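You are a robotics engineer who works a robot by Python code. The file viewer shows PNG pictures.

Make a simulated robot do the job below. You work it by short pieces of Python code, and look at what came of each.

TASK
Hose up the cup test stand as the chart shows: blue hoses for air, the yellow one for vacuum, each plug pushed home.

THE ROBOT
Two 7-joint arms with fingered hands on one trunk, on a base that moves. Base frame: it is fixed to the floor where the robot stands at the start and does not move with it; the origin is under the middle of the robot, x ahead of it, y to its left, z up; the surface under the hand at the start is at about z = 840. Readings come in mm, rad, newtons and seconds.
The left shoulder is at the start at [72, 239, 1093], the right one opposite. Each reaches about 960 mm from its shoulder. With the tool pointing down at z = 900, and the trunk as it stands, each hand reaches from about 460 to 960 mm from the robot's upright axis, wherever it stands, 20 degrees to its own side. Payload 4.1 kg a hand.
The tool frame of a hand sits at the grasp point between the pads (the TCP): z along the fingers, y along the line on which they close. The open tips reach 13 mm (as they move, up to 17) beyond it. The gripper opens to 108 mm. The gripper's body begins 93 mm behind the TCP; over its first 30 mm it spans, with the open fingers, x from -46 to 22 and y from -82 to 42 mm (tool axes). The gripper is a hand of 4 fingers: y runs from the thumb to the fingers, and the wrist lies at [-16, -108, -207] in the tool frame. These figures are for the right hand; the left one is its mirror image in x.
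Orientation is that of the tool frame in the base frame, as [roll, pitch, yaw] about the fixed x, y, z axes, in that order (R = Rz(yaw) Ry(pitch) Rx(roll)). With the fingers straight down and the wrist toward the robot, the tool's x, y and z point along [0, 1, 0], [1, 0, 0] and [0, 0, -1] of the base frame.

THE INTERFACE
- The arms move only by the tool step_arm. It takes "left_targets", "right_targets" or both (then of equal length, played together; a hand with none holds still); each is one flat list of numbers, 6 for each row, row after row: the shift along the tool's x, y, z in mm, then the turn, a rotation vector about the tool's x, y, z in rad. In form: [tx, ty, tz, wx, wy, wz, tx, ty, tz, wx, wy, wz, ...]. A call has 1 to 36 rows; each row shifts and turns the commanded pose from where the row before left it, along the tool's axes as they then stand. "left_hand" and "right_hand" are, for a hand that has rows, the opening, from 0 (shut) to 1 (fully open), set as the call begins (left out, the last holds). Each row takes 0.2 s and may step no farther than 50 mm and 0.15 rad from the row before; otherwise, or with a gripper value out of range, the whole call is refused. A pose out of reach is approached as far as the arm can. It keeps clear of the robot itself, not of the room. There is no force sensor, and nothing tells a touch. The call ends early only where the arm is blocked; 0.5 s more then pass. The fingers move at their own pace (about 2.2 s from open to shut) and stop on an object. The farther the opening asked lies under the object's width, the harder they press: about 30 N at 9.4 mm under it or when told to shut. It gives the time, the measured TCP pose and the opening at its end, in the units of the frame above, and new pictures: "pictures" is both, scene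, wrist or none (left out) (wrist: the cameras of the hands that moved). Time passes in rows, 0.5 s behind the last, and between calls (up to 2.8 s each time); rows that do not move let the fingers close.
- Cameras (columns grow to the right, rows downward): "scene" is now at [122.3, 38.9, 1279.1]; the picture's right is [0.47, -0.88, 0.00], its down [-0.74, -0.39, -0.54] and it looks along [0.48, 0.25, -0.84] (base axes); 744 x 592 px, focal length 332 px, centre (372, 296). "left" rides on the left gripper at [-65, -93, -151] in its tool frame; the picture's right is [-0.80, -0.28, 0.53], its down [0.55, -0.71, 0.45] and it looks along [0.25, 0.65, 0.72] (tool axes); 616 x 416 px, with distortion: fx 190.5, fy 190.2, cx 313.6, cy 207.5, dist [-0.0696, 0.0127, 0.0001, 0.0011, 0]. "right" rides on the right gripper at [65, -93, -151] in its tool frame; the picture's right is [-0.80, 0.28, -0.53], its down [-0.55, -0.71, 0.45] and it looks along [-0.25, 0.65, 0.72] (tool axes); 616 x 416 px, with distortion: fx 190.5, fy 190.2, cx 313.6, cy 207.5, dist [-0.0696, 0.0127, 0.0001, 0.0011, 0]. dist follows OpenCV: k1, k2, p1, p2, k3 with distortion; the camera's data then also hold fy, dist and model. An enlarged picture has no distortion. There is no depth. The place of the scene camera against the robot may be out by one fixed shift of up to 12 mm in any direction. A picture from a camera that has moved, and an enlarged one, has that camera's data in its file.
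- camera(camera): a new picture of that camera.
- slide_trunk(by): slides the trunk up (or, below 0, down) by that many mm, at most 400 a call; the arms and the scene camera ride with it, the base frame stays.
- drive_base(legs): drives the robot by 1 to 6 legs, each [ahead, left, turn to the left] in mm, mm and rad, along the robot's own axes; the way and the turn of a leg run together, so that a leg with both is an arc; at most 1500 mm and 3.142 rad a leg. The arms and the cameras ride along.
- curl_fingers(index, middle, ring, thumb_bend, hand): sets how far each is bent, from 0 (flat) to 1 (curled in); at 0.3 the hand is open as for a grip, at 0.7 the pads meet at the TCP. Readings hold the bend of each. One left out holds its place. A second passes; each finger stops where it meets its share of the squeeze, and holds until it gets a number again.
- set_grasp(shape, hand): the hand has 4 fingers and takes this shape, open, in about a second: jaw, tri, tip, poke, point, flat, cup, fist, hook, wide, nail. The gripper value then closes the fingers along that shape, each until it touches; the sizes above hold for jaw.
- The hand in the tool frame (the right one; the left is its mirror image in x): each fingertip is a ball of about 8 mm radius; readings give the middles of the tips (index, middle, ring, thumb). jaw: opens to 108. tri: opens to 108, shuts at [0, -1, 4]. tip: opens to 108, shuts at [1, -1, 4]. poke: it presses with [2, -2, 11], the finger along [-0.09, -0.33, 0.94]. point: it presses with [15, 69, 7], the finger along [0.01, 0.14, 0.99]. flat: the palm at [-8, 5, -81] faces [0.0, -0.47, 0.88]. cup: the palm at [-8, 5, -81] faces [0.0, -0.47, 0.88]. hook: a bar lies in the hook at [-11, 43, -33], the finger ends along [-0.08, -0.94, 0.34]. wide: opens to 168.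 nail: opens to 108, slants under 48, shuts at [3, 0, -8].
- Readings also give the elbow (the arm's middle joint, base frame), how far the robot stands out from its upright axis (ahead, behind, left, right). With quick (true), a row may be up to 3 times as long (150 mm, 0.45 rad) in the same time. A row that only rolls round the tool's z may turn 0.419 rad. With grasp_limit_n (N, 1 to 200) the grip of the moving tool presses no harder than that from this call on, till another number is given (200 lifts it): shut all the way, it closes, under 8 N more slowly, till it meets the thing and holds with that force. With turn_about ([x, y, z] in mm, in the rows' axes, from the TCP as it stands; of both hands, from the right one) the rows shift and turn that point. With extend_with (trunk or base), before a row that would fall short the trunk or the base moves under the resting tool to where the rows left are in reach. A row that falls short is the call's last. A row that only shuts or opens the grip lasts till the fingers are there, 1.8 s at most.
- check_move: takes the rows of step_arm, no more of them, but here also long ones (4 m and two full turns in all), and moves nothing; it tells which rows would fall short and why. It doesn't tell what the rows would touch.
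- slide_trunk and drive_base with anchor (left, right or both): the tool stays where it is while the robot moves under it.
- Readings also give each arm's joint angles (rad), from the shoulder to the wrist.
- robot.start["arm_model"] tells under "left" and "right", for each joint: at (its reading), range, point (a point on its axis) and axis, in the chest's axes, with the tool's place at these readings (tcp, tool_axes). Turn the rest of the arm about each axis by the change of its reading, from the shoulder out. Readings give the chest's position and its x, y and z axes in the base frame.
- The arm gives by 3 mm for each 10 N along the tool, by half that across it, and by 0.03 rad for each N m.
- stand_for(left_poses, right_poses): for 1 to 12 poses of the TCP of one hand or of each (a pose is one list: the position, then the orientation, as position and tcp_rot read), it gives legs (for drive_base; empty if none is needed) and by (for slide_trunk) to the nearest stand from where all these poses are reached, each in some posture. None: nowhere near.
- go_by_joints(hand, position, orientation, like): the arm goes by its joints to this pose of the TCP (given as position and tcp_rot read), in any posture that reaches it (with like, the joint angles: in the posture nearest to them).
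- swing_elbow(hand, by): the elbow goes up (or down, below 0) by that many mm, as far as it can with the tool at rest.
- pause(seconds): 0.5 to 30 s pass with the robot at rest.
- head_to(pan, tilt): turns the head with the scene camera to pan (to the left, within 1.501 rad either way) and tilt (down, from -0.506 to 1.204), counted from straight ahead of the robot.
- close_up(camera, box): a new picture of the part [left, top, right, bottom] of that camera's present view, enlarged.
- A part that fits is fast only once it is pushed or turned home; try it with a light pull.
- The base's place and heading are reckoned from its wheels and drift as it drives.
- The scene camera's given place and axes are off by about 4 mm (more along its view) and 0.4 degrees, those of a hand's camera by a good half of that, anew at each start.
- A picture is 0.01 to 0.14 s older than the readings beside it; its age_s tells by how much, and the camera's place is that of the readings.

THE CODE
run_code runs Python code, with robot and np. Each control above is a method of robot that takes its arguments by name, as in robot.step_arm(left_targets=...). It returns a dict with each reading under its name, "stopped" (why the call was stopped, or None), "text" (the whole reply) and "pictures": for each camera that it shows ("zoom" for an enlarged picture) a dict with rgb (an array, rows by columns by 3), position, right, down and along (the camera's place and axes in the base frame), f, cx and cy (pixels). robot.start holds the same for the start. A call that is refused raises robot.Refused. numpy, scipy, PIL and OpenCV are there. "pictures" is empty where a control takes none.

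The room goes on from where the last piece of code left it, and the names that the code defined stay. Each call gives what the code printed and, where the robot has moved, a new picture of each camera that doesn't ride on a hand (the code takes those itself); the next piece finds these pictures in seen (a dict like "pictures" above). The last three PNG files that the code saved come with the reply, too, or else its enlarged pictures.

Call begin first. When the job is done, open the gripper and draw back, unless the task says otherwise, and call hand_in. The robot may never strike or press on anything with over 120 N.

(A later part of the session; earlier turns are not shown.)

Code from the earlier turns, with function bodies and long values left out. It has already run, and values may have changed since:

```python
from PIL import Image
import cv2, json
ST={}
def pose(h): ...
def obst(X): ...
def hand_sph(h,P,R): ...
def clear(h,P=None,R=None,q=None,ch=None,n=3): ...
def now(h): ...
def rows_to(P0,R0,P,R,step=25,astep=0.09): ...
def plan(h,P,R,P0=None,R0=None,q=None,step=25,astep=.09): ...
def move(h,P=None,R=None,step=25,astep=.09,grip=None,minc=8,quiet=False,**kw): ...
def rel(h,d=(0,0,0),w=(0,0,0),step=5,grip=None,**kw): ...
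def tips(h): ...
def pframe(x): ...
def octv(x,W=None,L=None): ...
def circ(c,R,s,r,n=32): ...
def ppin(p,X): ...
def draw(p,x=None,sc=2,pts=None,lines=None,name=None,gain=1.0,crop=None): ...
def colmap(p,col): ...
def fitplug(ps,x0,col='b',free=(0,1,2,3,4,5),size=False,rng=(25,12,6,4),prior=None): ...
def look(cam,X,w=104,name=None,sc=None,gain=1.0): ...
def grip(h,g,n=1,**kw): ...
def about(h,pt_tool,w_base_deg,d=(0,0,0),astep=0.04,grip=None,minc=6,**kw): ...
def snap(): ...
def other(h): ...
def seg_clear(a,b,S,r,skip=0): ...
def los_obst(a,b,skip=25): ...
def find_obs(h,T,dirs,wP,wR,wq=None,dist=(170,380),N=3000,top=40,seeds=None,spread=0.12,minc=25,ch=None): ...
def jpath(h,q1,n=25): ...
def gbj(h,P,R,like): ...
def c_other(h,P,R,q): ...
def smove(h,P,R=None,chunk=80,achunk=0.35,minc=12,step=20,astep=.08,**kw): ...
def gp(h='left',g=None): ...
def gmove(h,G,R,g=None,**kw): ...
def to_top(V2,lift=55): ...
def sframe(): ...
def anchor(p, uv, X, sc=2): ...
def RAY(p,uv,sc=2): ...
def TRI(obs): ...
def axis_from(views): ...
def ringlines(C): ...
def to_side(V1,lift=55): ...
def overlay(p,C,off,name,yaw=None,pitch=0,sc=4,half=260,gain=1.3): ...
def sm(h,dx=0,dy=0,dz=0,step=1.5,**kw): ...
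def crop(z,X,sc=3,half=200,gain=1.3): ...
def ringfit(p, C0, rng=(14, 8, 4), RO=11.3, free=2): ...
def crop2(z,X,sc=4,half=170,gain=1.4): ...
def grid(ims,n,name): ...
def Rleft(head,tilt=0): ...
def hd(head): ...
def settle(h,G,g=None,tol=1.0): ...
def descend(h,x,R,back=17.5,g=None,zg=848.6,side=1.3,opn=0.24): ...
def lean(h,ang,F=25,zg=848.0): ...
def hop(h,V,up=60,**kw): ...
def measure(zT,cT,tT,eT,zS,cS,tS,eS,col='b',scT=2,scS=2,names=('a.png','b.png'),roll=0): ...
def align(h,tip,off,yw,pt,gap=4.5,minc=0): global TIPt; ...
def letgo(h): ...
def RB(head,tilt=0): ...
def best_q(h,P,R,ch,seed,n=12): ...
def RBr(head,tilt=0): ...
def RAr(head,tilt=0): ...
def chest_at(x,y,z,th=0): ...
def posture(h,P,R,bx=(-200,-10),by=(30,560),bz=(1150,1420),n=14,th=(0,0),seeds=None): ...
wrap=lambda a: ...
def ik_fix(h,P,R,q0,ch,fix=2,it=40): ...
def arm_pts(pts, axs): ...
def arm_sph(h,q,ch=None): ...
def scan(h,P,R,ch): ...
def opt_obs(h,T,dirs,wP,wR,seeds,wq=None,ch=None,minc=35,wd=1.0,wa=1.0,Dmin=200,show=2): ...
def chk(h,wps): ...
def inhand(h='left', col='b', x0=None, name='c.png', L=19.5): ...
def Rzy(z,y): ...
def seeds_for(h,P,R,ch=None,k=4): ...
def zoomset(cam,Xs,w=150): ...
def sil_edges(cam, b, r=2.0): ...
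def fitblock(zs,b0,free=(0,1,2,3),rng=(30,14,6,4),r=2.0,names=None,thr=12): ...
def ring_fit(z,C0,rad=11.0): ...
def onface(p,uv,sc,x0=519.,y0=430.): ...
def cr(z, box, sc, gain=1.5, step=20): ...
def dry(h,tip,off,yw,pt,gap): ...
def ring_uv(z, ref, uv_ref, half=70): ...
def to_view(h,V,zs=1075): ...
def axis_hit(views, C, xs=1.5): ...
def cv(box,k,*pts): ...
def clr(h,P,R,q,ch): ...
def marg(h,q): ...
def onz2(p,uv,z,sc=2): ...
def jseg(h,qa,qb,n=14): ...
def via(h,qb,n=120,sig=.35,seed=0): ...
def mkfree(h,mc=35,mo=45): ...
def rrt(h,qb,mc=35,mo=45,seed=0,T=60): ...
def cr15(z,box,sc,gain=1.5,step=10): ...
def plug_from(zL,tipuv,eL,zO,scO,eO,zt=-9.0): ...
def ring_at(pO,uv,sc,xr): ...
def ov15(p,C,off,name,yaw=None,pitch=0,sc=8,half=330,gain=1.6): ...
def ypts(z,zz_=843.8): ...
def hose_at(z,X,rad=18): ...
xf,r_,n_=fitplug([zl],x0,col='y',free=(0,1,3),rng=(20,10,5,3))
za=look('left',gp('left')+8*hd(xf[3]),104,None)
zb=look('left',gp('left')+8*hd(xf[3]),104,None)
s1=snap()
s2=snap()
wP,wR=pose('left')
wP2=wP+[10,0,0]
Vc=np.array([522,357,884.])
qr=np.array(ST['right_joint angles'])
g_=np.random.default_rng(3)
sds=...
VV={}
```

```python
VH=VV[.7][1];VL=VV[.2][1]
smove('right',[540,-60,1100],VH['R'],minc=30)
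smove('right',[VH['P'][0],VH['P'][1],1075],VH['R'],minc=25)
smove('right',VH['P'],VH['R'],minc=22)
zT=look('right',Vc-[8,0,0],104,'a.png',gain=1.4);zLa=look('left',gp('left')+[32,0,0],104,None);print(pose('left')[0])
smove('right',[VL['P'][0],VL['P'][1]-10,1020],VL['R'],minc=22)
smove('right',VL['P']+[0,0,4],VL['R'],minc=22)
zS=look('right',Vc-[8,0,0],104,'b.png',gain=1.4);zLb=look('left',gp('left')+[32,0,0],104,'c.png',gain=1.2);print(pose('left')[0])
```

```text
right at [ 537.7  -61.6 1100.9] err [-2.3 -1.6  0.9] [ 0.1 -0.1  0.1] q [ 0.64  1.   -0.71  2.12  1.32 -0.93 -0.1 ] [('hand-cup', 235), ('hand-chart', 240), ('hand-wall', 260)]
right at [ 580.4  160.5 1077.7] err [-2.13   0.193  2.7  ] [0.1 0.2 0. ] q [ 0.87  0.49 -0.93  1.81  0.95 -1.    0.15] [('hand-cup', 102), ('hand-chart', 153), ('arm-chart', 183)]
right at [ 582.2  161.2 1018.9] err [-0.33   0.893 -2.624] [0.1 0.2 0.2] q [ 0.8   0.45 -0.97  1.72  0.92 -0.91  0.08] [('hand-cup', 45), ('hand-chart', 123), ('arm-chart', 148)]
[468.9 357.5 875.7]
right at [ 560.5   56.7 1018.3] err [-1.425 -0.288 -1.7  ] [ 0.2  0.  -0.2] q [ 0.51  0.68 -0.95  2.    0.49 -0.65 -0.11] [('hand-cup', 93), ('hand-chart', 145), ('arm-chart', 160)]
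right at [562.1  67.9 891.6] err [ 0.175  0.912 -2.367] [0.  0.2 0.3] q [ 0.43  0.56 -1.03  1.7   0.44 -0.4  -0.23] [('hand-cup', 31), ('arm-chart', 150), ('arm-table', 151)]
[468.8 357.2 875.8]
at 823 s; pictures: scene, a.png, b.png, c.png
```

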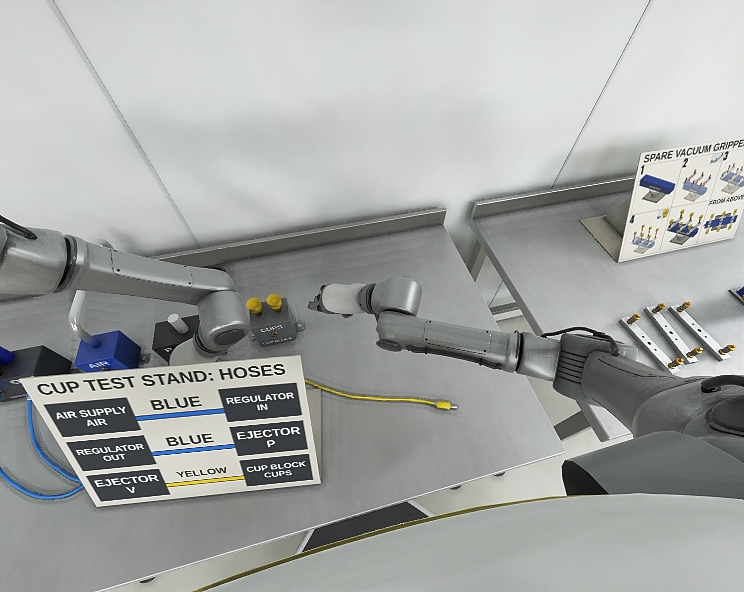

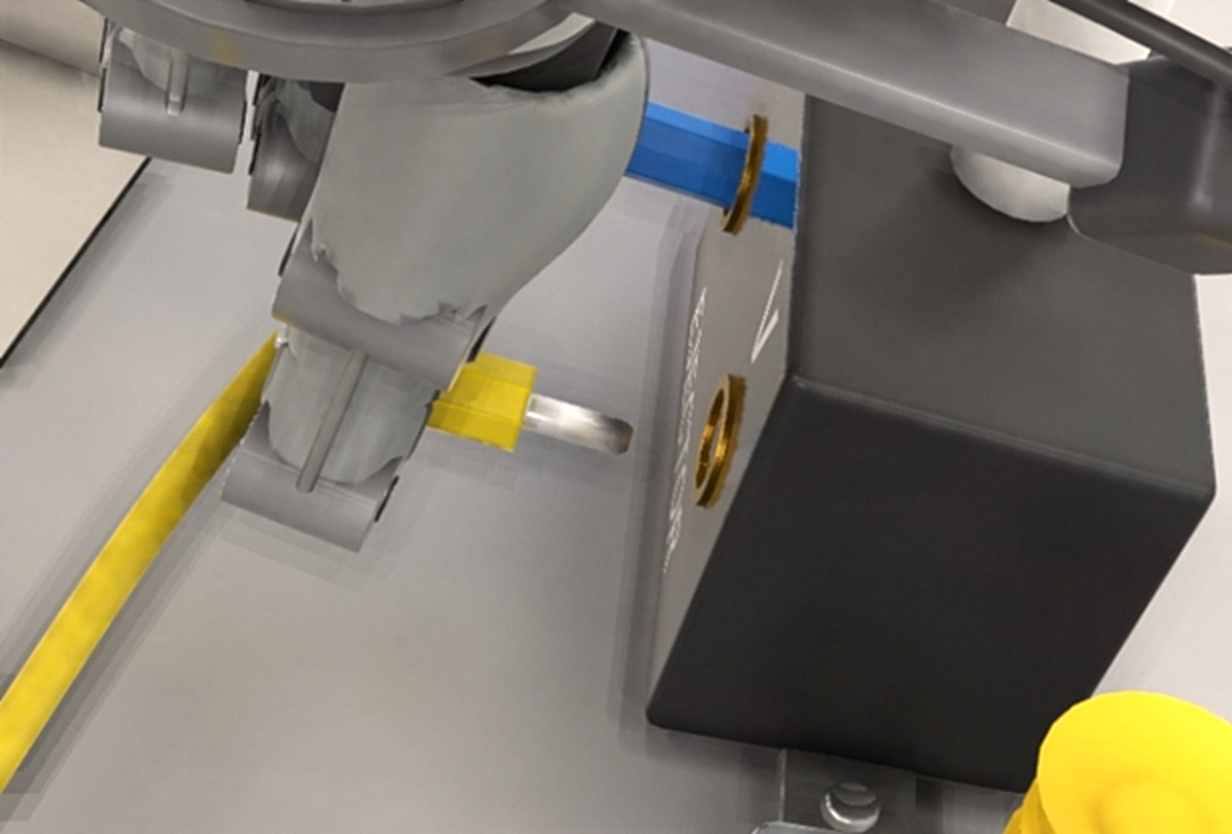

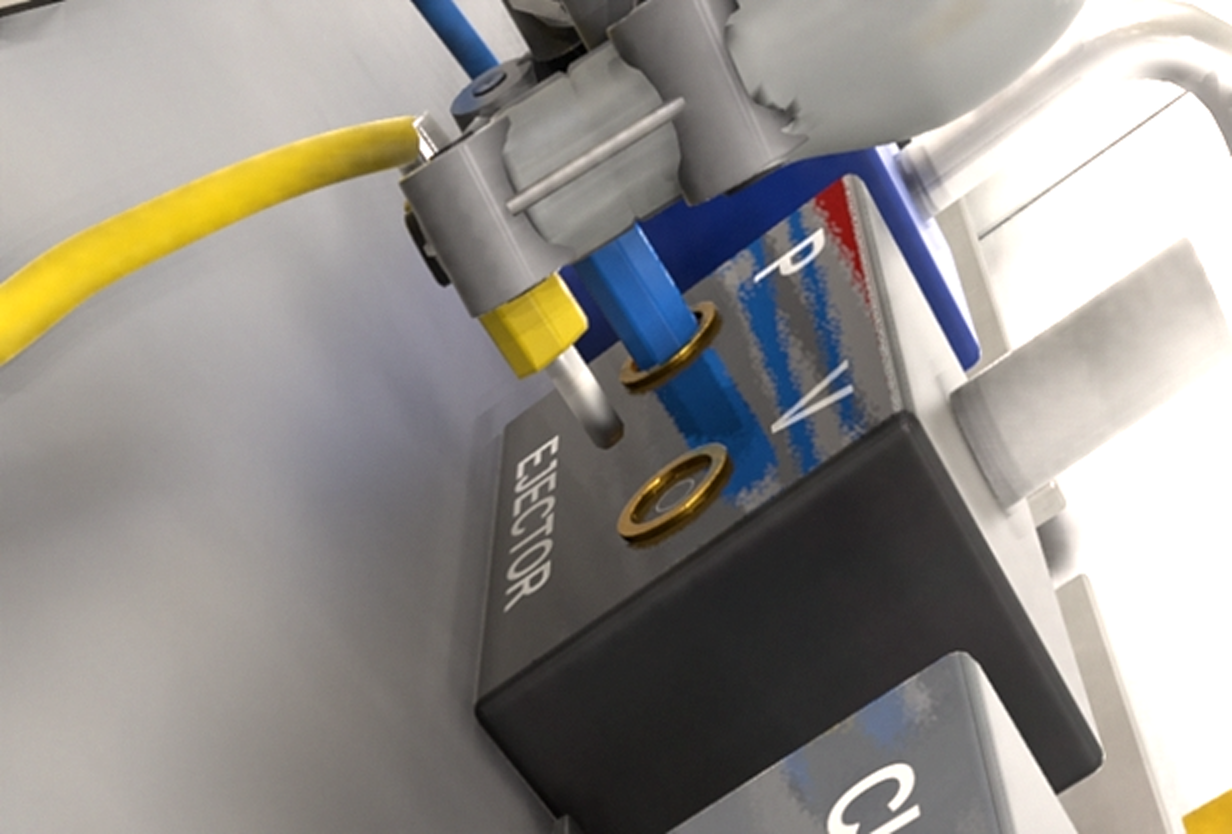

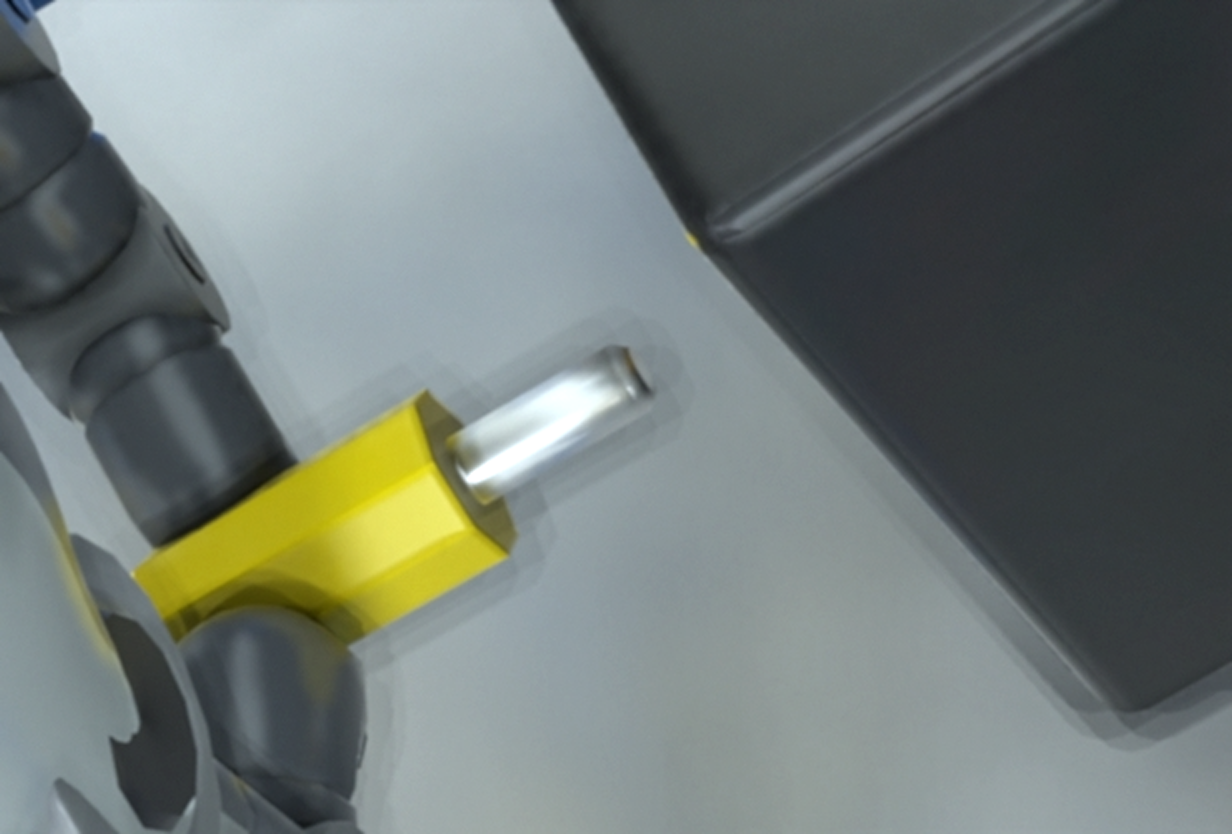

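```python
Image.fromarray(cr(zT,[460,340,780,530],8,1.5)).save('a.png')
Image.fromarray(cr(zS,[500,320,760,560],8,1.5)).save('b.png')
```

```text
at 823 s; pictures: a.png, b.png
```

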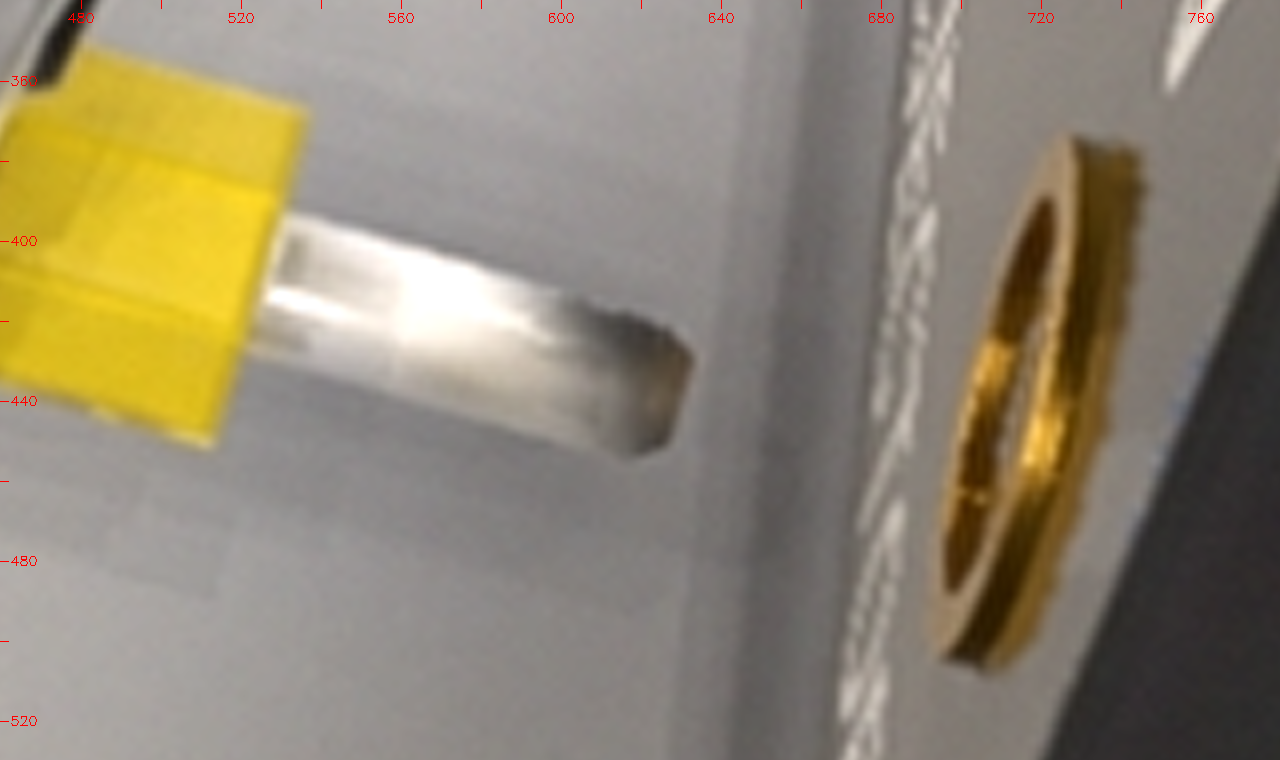

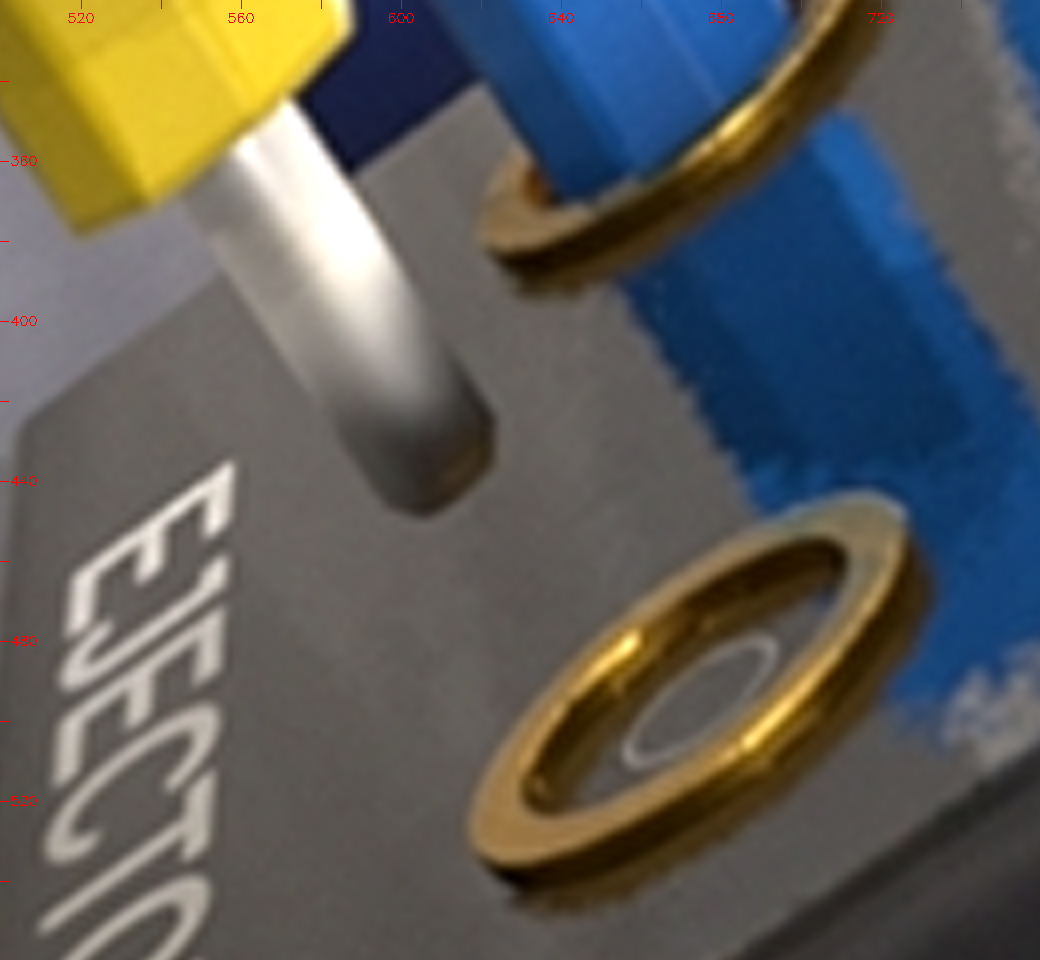

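```python
bT=[460,340];bS=[500,320]
eT=[cv(bT,4,(288,210),(640,315)),cv(bT,4,(248,353),(620,457))]
eS=[cv(bS,4,(295,100),(492,415)),cv(bS,4,(180,205),(385,505))]
C,tip,off,yw,pt,x,pT,pS=measure(zT,(710,439.1),(630.5,439.7),eT,zS,(671.5,488.7),(615.7,441.5),eS,names=None)
eL=[[(297,462),(427,391)],[(360,640),(508,555)]]
tipL,d,yw2,pt2=plug_from(zLb,(640,371),eL,zS,2,eS)
print(axis_from([(zLb,2,[[(462,428),(610,347)],[(505,497),(640,405)]]),(zS,2,eS)]))
print('top edge',onz2(zLb,(551,0),927).round(1),onz2(zLb,(685,228),927).round(1),'foot',onz2(zLb,(1113,705),842).round(1))
```

```text
ring [525.134 357.93  884.817] [0.2, 0.2] tip off [-11.526  -1.854  -3.046] [0.1, 0.1] yaw -1.5 pitch -0.1
yaw -3.0 pitch 0.2 tip [507.6 358.2 886.1] from grip 35.8 miss [0.1 2.6 1.6]
(array([ 1.   , -0.   , -0.007]), np.float64(-0.016207342717843548), np.float64(-0.42846302342708387))
top edge [520.9 357.4 927. ] [521.4 337.9 927. ] foot [521.6 335.5 842. ]
at 823 s; pictures: none, as the robot has not moved
```

```python
align('left',tipL,off+np.array([0,-0.2,-0.1]),-1.2,0,gap=2.0,minc=0)
zS2=look('right',Vc-[4,0,0],104,None)
zL2=look('left',gp('left')+[32,0,0],104,'b.png',gain=1.2)
def track(z,ref,uv_ref,box):
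    # follow a point by matching a patch box=(l,t,r,b) (x2 pixels) of fixed things
    a=draw(ref,None,sc=2).astype(np.float32);b=draw(z,None,sc=2).astype(np.float32);l,t,r_,bb=box
    m=cv2.matchTemplate(b,a[t:bb,l:r_],cv2.TM_CCOEFF_NORMED);_,mx,_,p=cv2.minMaxLoc(m)
    return (uv_ref[0]+p[0]-l,uv_ref[1]+p[1]-t),round(mx,2)
uv,mx=track(zS2,zS,(671.5,488.7),(470,520,640,730));print(uv,mx)
pS2=anchor(zS2,uv,C);overlay(pS2,C,[-2,0,0],'a.png',sc=7,half=330,gain=1.5)
```

```text
tip [516.794 359.545 886.901] [('hand-ej', 24), ('arm-chart', 37), ('hand-cup', 40)]
(655.5, 464.70000000000005) 0.99
at 823 s; pictures: scene, b.png, a.png
```

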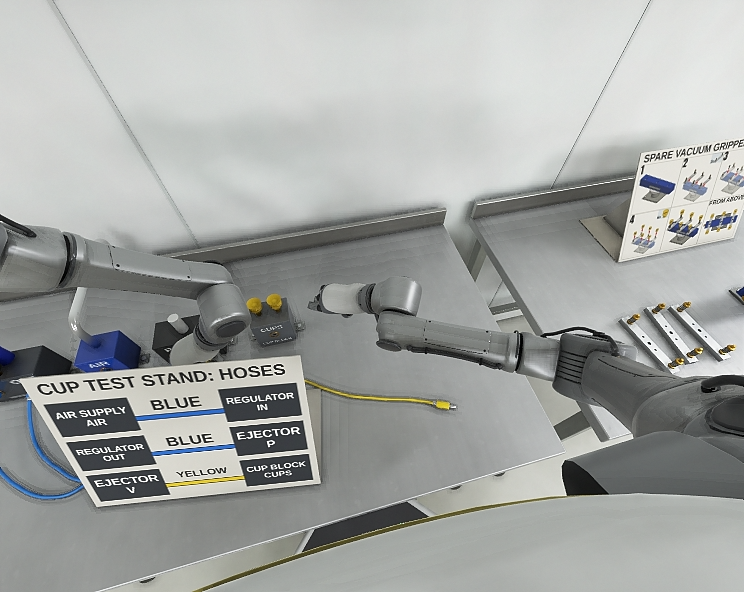

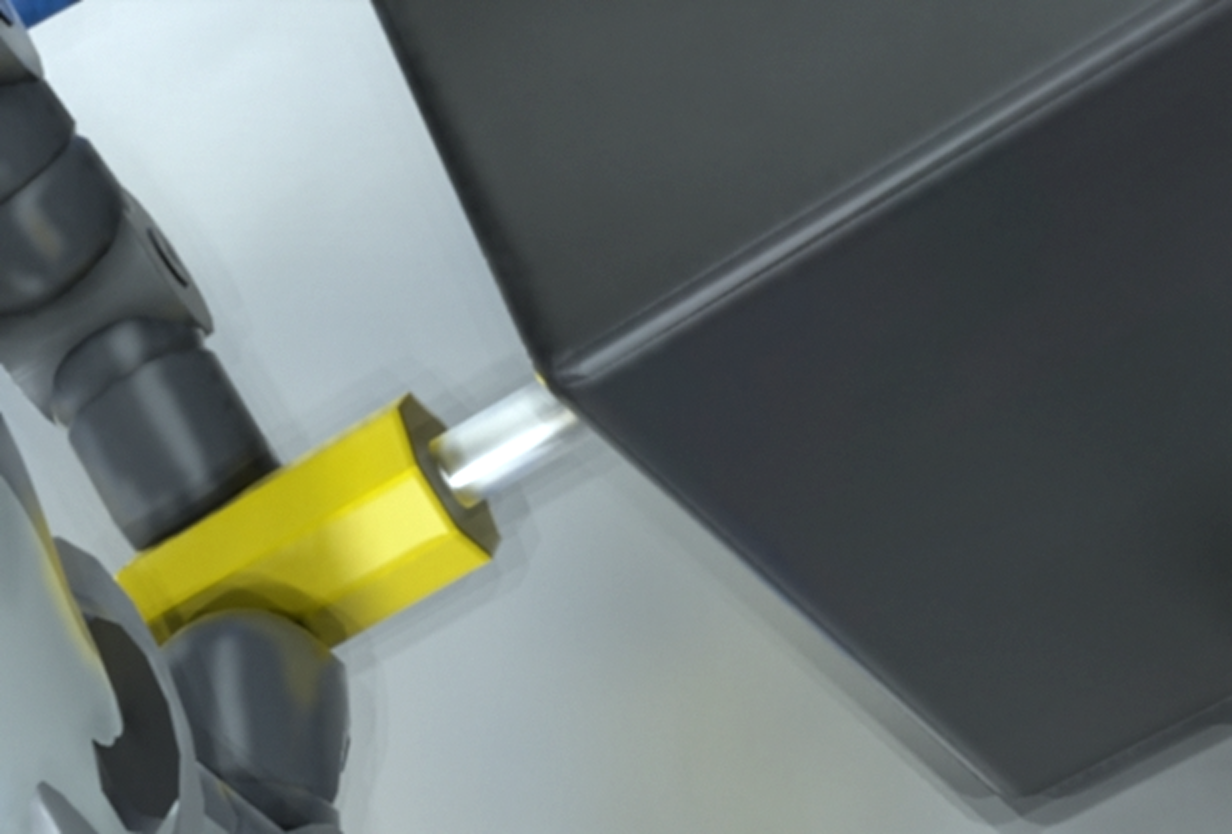

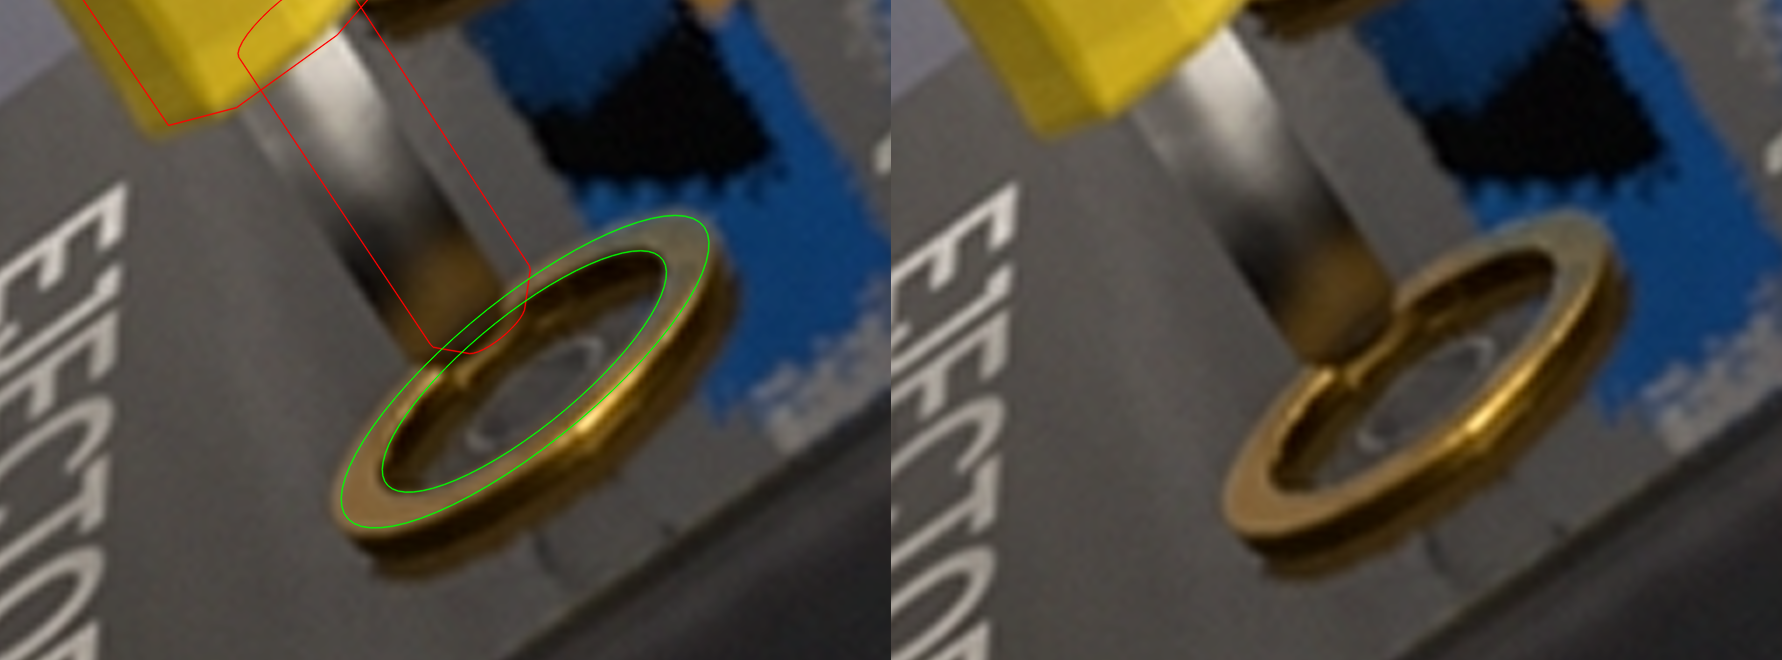

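```python
sm('left',dx=0.8,dz=1.5,step=0.8)
zS3=look('right',Vc-[4,0,0],104,None)
zL3=look('left',gp('left')+[32,0,0],104,'b.png',gain=1.2)
uv,mx=track(zS3,zS,(671.5,488.7),(470,520,640,730));print(uv,mx)
pS3=anchor(zS3,uv,C);overlay(pS3,C,[-1,0,0],'a.png',sc=7,half=330,gain=1.5)
```

```text
tip [518.  357.7 889.6] gap 8.7 [-2.9, 11.7, -7.9] [-1.9, -11.9, -8.9]
(655.5, 464.70000000000005) 0.99
at 825 s; pictures: scene, b.png, a.png
```

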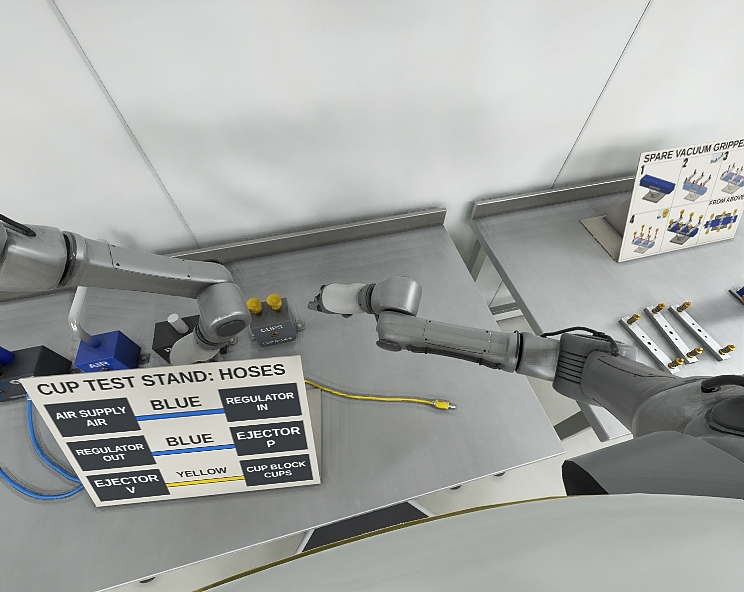

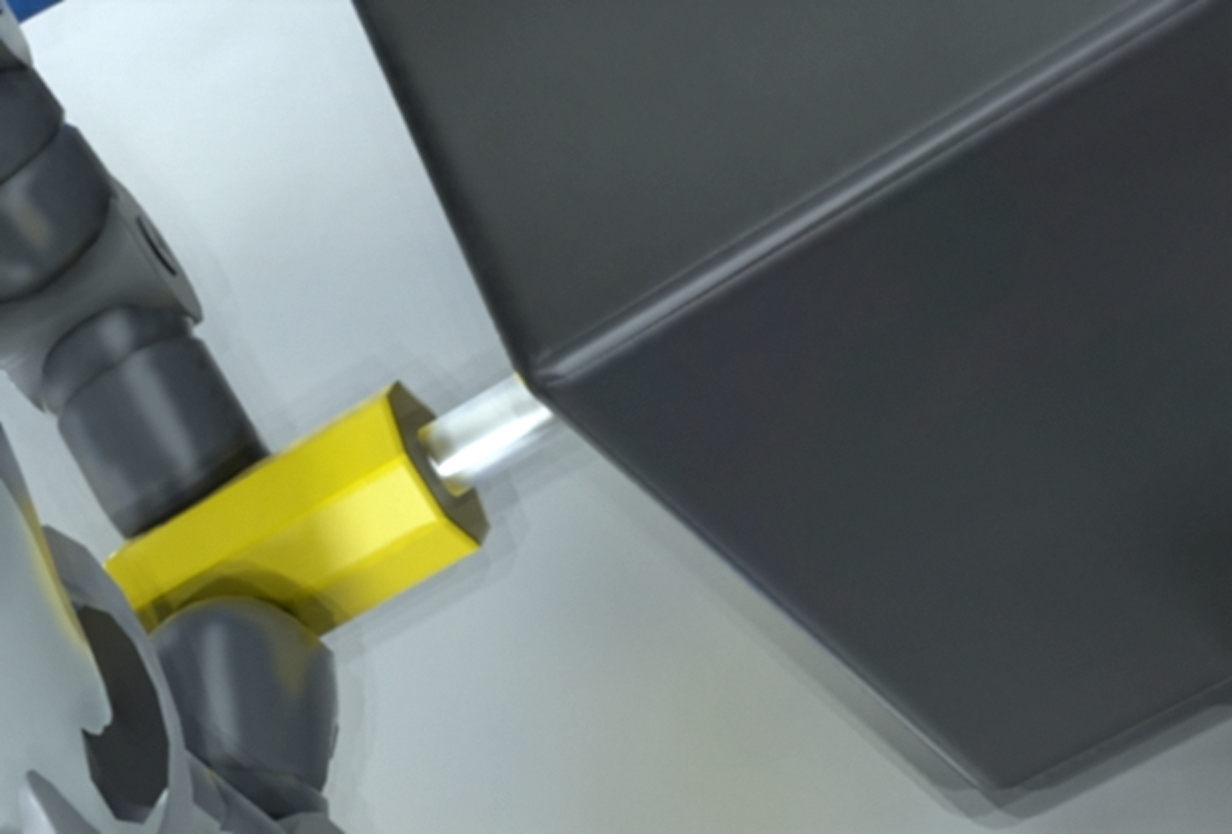

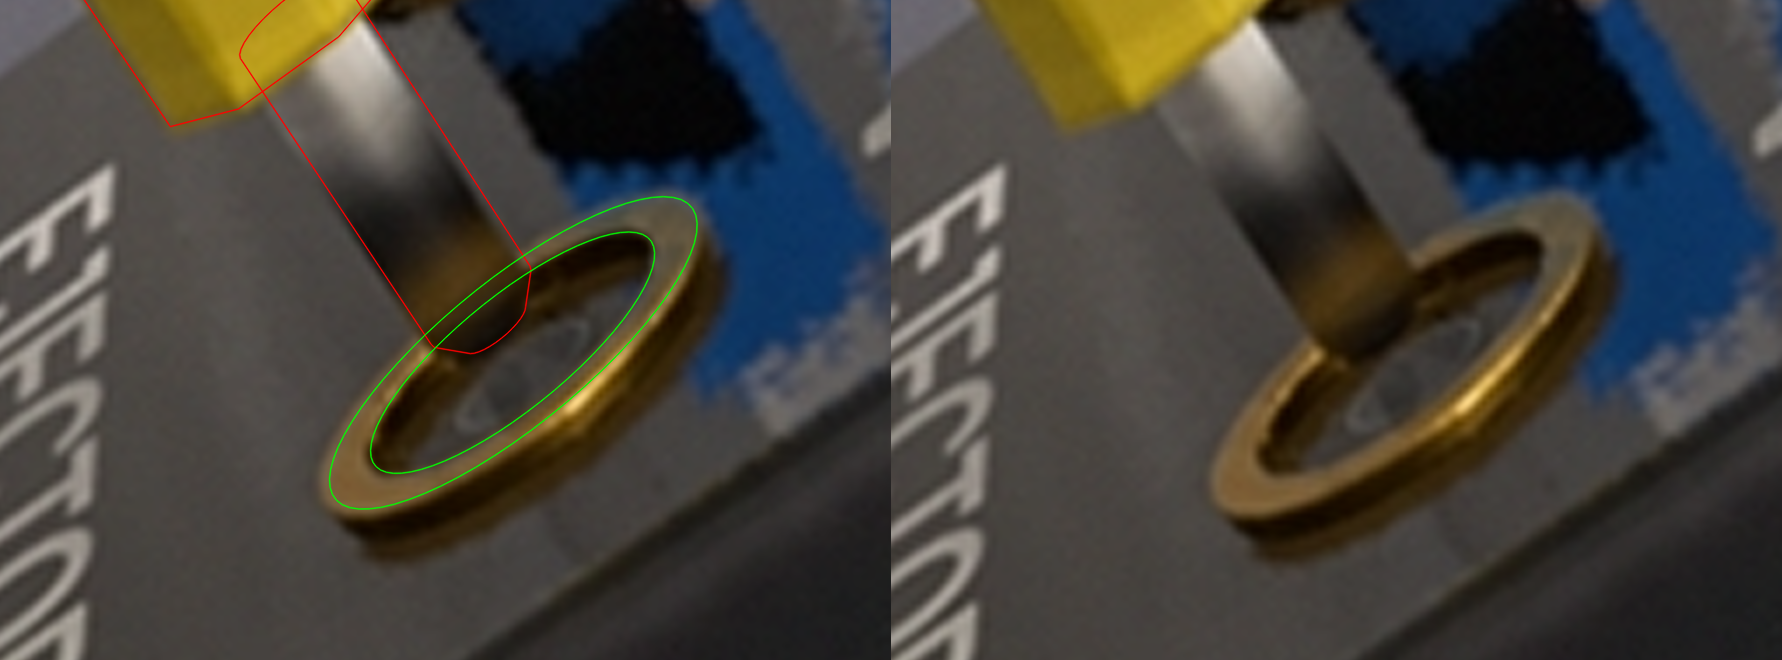

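```python
sm('left',dx=7,dy=0.2,dz=0.2)
zS4=look('right',Vc-[4,0,0],104,None)
uv,mx=track(zS4,zS,(671.5,488.7),(470,520,640,730));print(uv,mx)
pS4=anchor(zS4,uv,C);overlay(pS4,C,[6,0,0],'a.png',sc=7,half=380,gain=1.5)
```

```text
tip [524.  360.7 890.6] gap 8.8 [-2.9, 11.7, -7.9] [-1.9, -11.9, -8.9]
(656.5, 465.70000000000005) 0.99
at 827 s; pictures: scene
```

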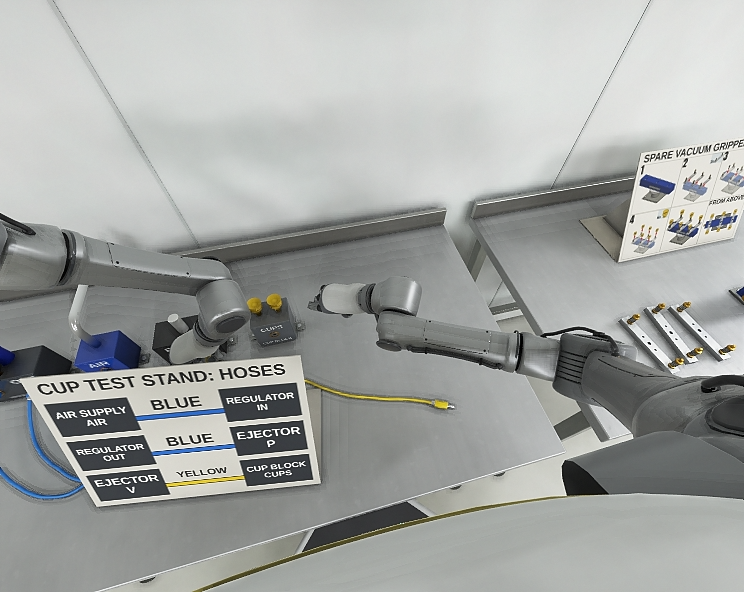

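```python
Image.fromarray(cr(zS4,[480,280,760,540],6,1.5)).save('b.png')
```

```text
at 827 s; pictures: b.png
```

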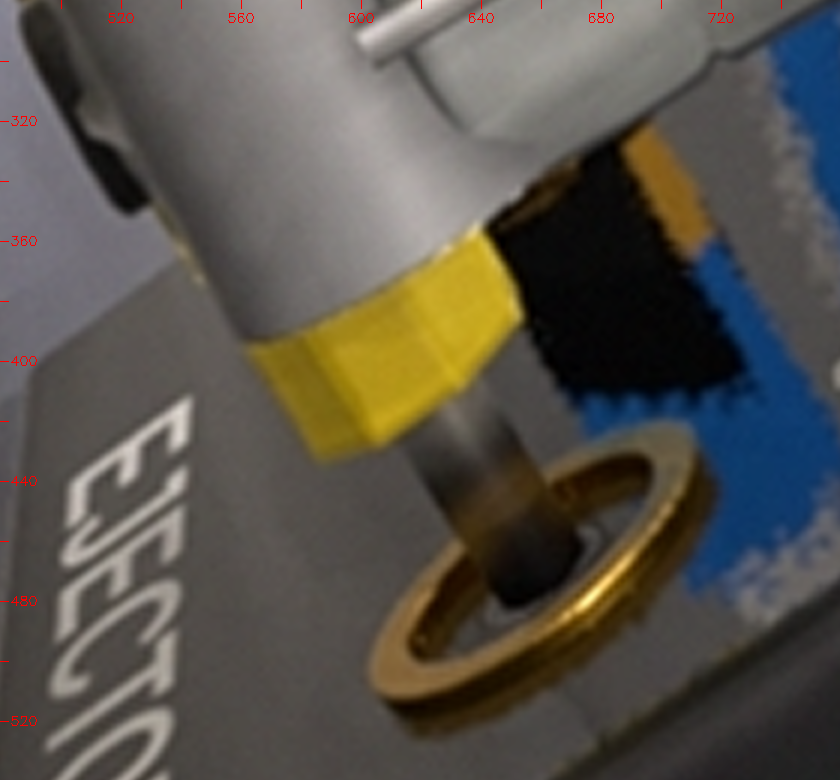

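```python
ims=[]
for dx in (6,7,2,2,2):
    sm('left',dx=dx,dz=0.2 if dx==2 else 0,step=1.5 if dx>2 else 1)
    z=look('right',Vc-[4,0,0],104,None);ims.append(cr(z,[460,200,760,540],3,1.5))
grid(ims,3,'a.png')
```

```text
tip [529.9 360.1 887.8] gap 8.4 [-2.9, 11.7, -7.9] [-1.9, -11.9, -8.9]
tip [532.7 359.5 889.2] gap 8.3 [-2.9, 11.7, -7.9] [-1.9, -11.9, -8.9]
tip [535.9 359.5 890.4] gap 8.2 [-3.5, 12.0, -8.0] [-1.9, -11.9, -8.9]
tip [537.9 360.2 890.9] gap 8.1 [-3.2, 10.7, -8.1] [-1.9, -11.9, -8.9]
tip [538.3 360.3 890.8] gap 8.0 [-3.2, 10.7, -8.1] [-1.9, -11.9, -8.9]
at 833 s; pictures: scene, a.png
```

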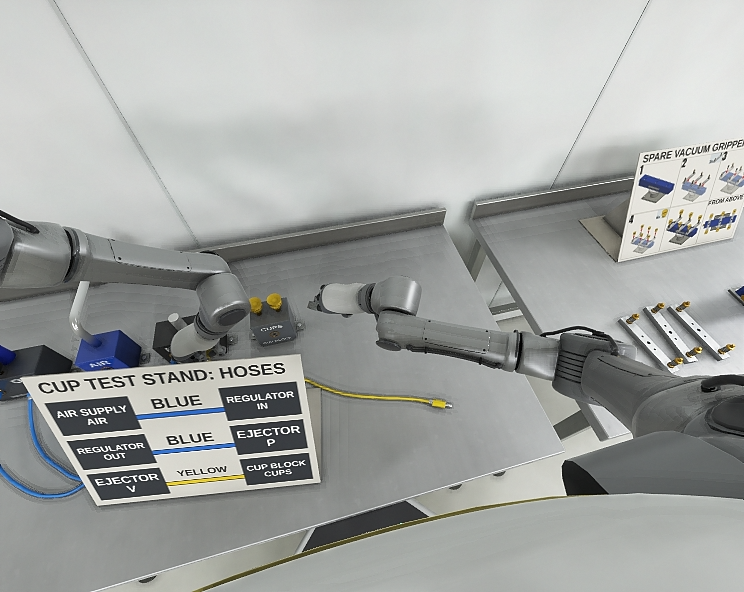

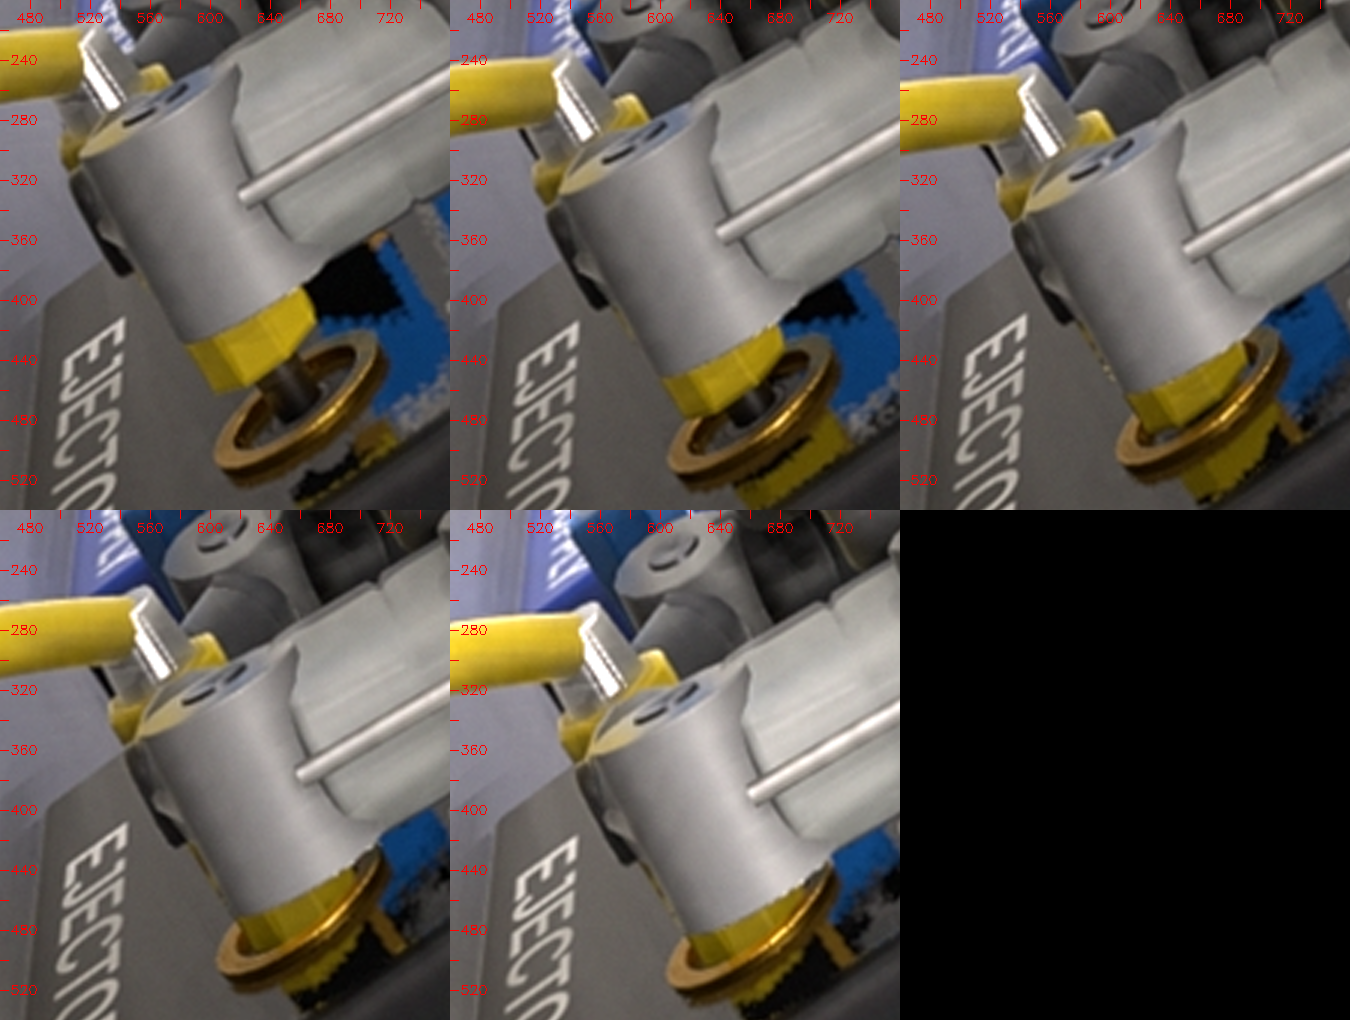

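```python
sm('left',dx=1.2,step=1)
za=look('right',Vc-[4,0,0],104,None)
sm('left',dx=-7,dz=-0.5)
rel('left',[-0.5,0,0],grip=0.2);grip('left',0.24,2)
rel('left',[-4,0,6],step=3);rel('left',[-8,0,40],step=8);print(now('left'))
zb=look('right',Vc-[10,0,0],104,'b.png',gain=1.4)
Image.fromarray(cr(za,[460,200,760,540],3,1.5)).save('a.png')
```

```text
tip [538.1 359.4 888.9] gap 8.2 [-3.2, 10.7, -8.1] [-1.9, -11.9, -8.9]
tip [538.1 359.7 889.9] gap 7.8 [-3.2, 10.7, -8.1] [-1.9, -11.9, -8.9]
left gap 27.1 [-2.3, 20.3, -8.0] [0.0, -20.9, -8.7] [499.9 356.7 880.9]
[('hand-ej', 24), ('arm-chart', 49), ('hand-chart', 56)]
at 840 s; pictures: scene, b.png, a.png
```

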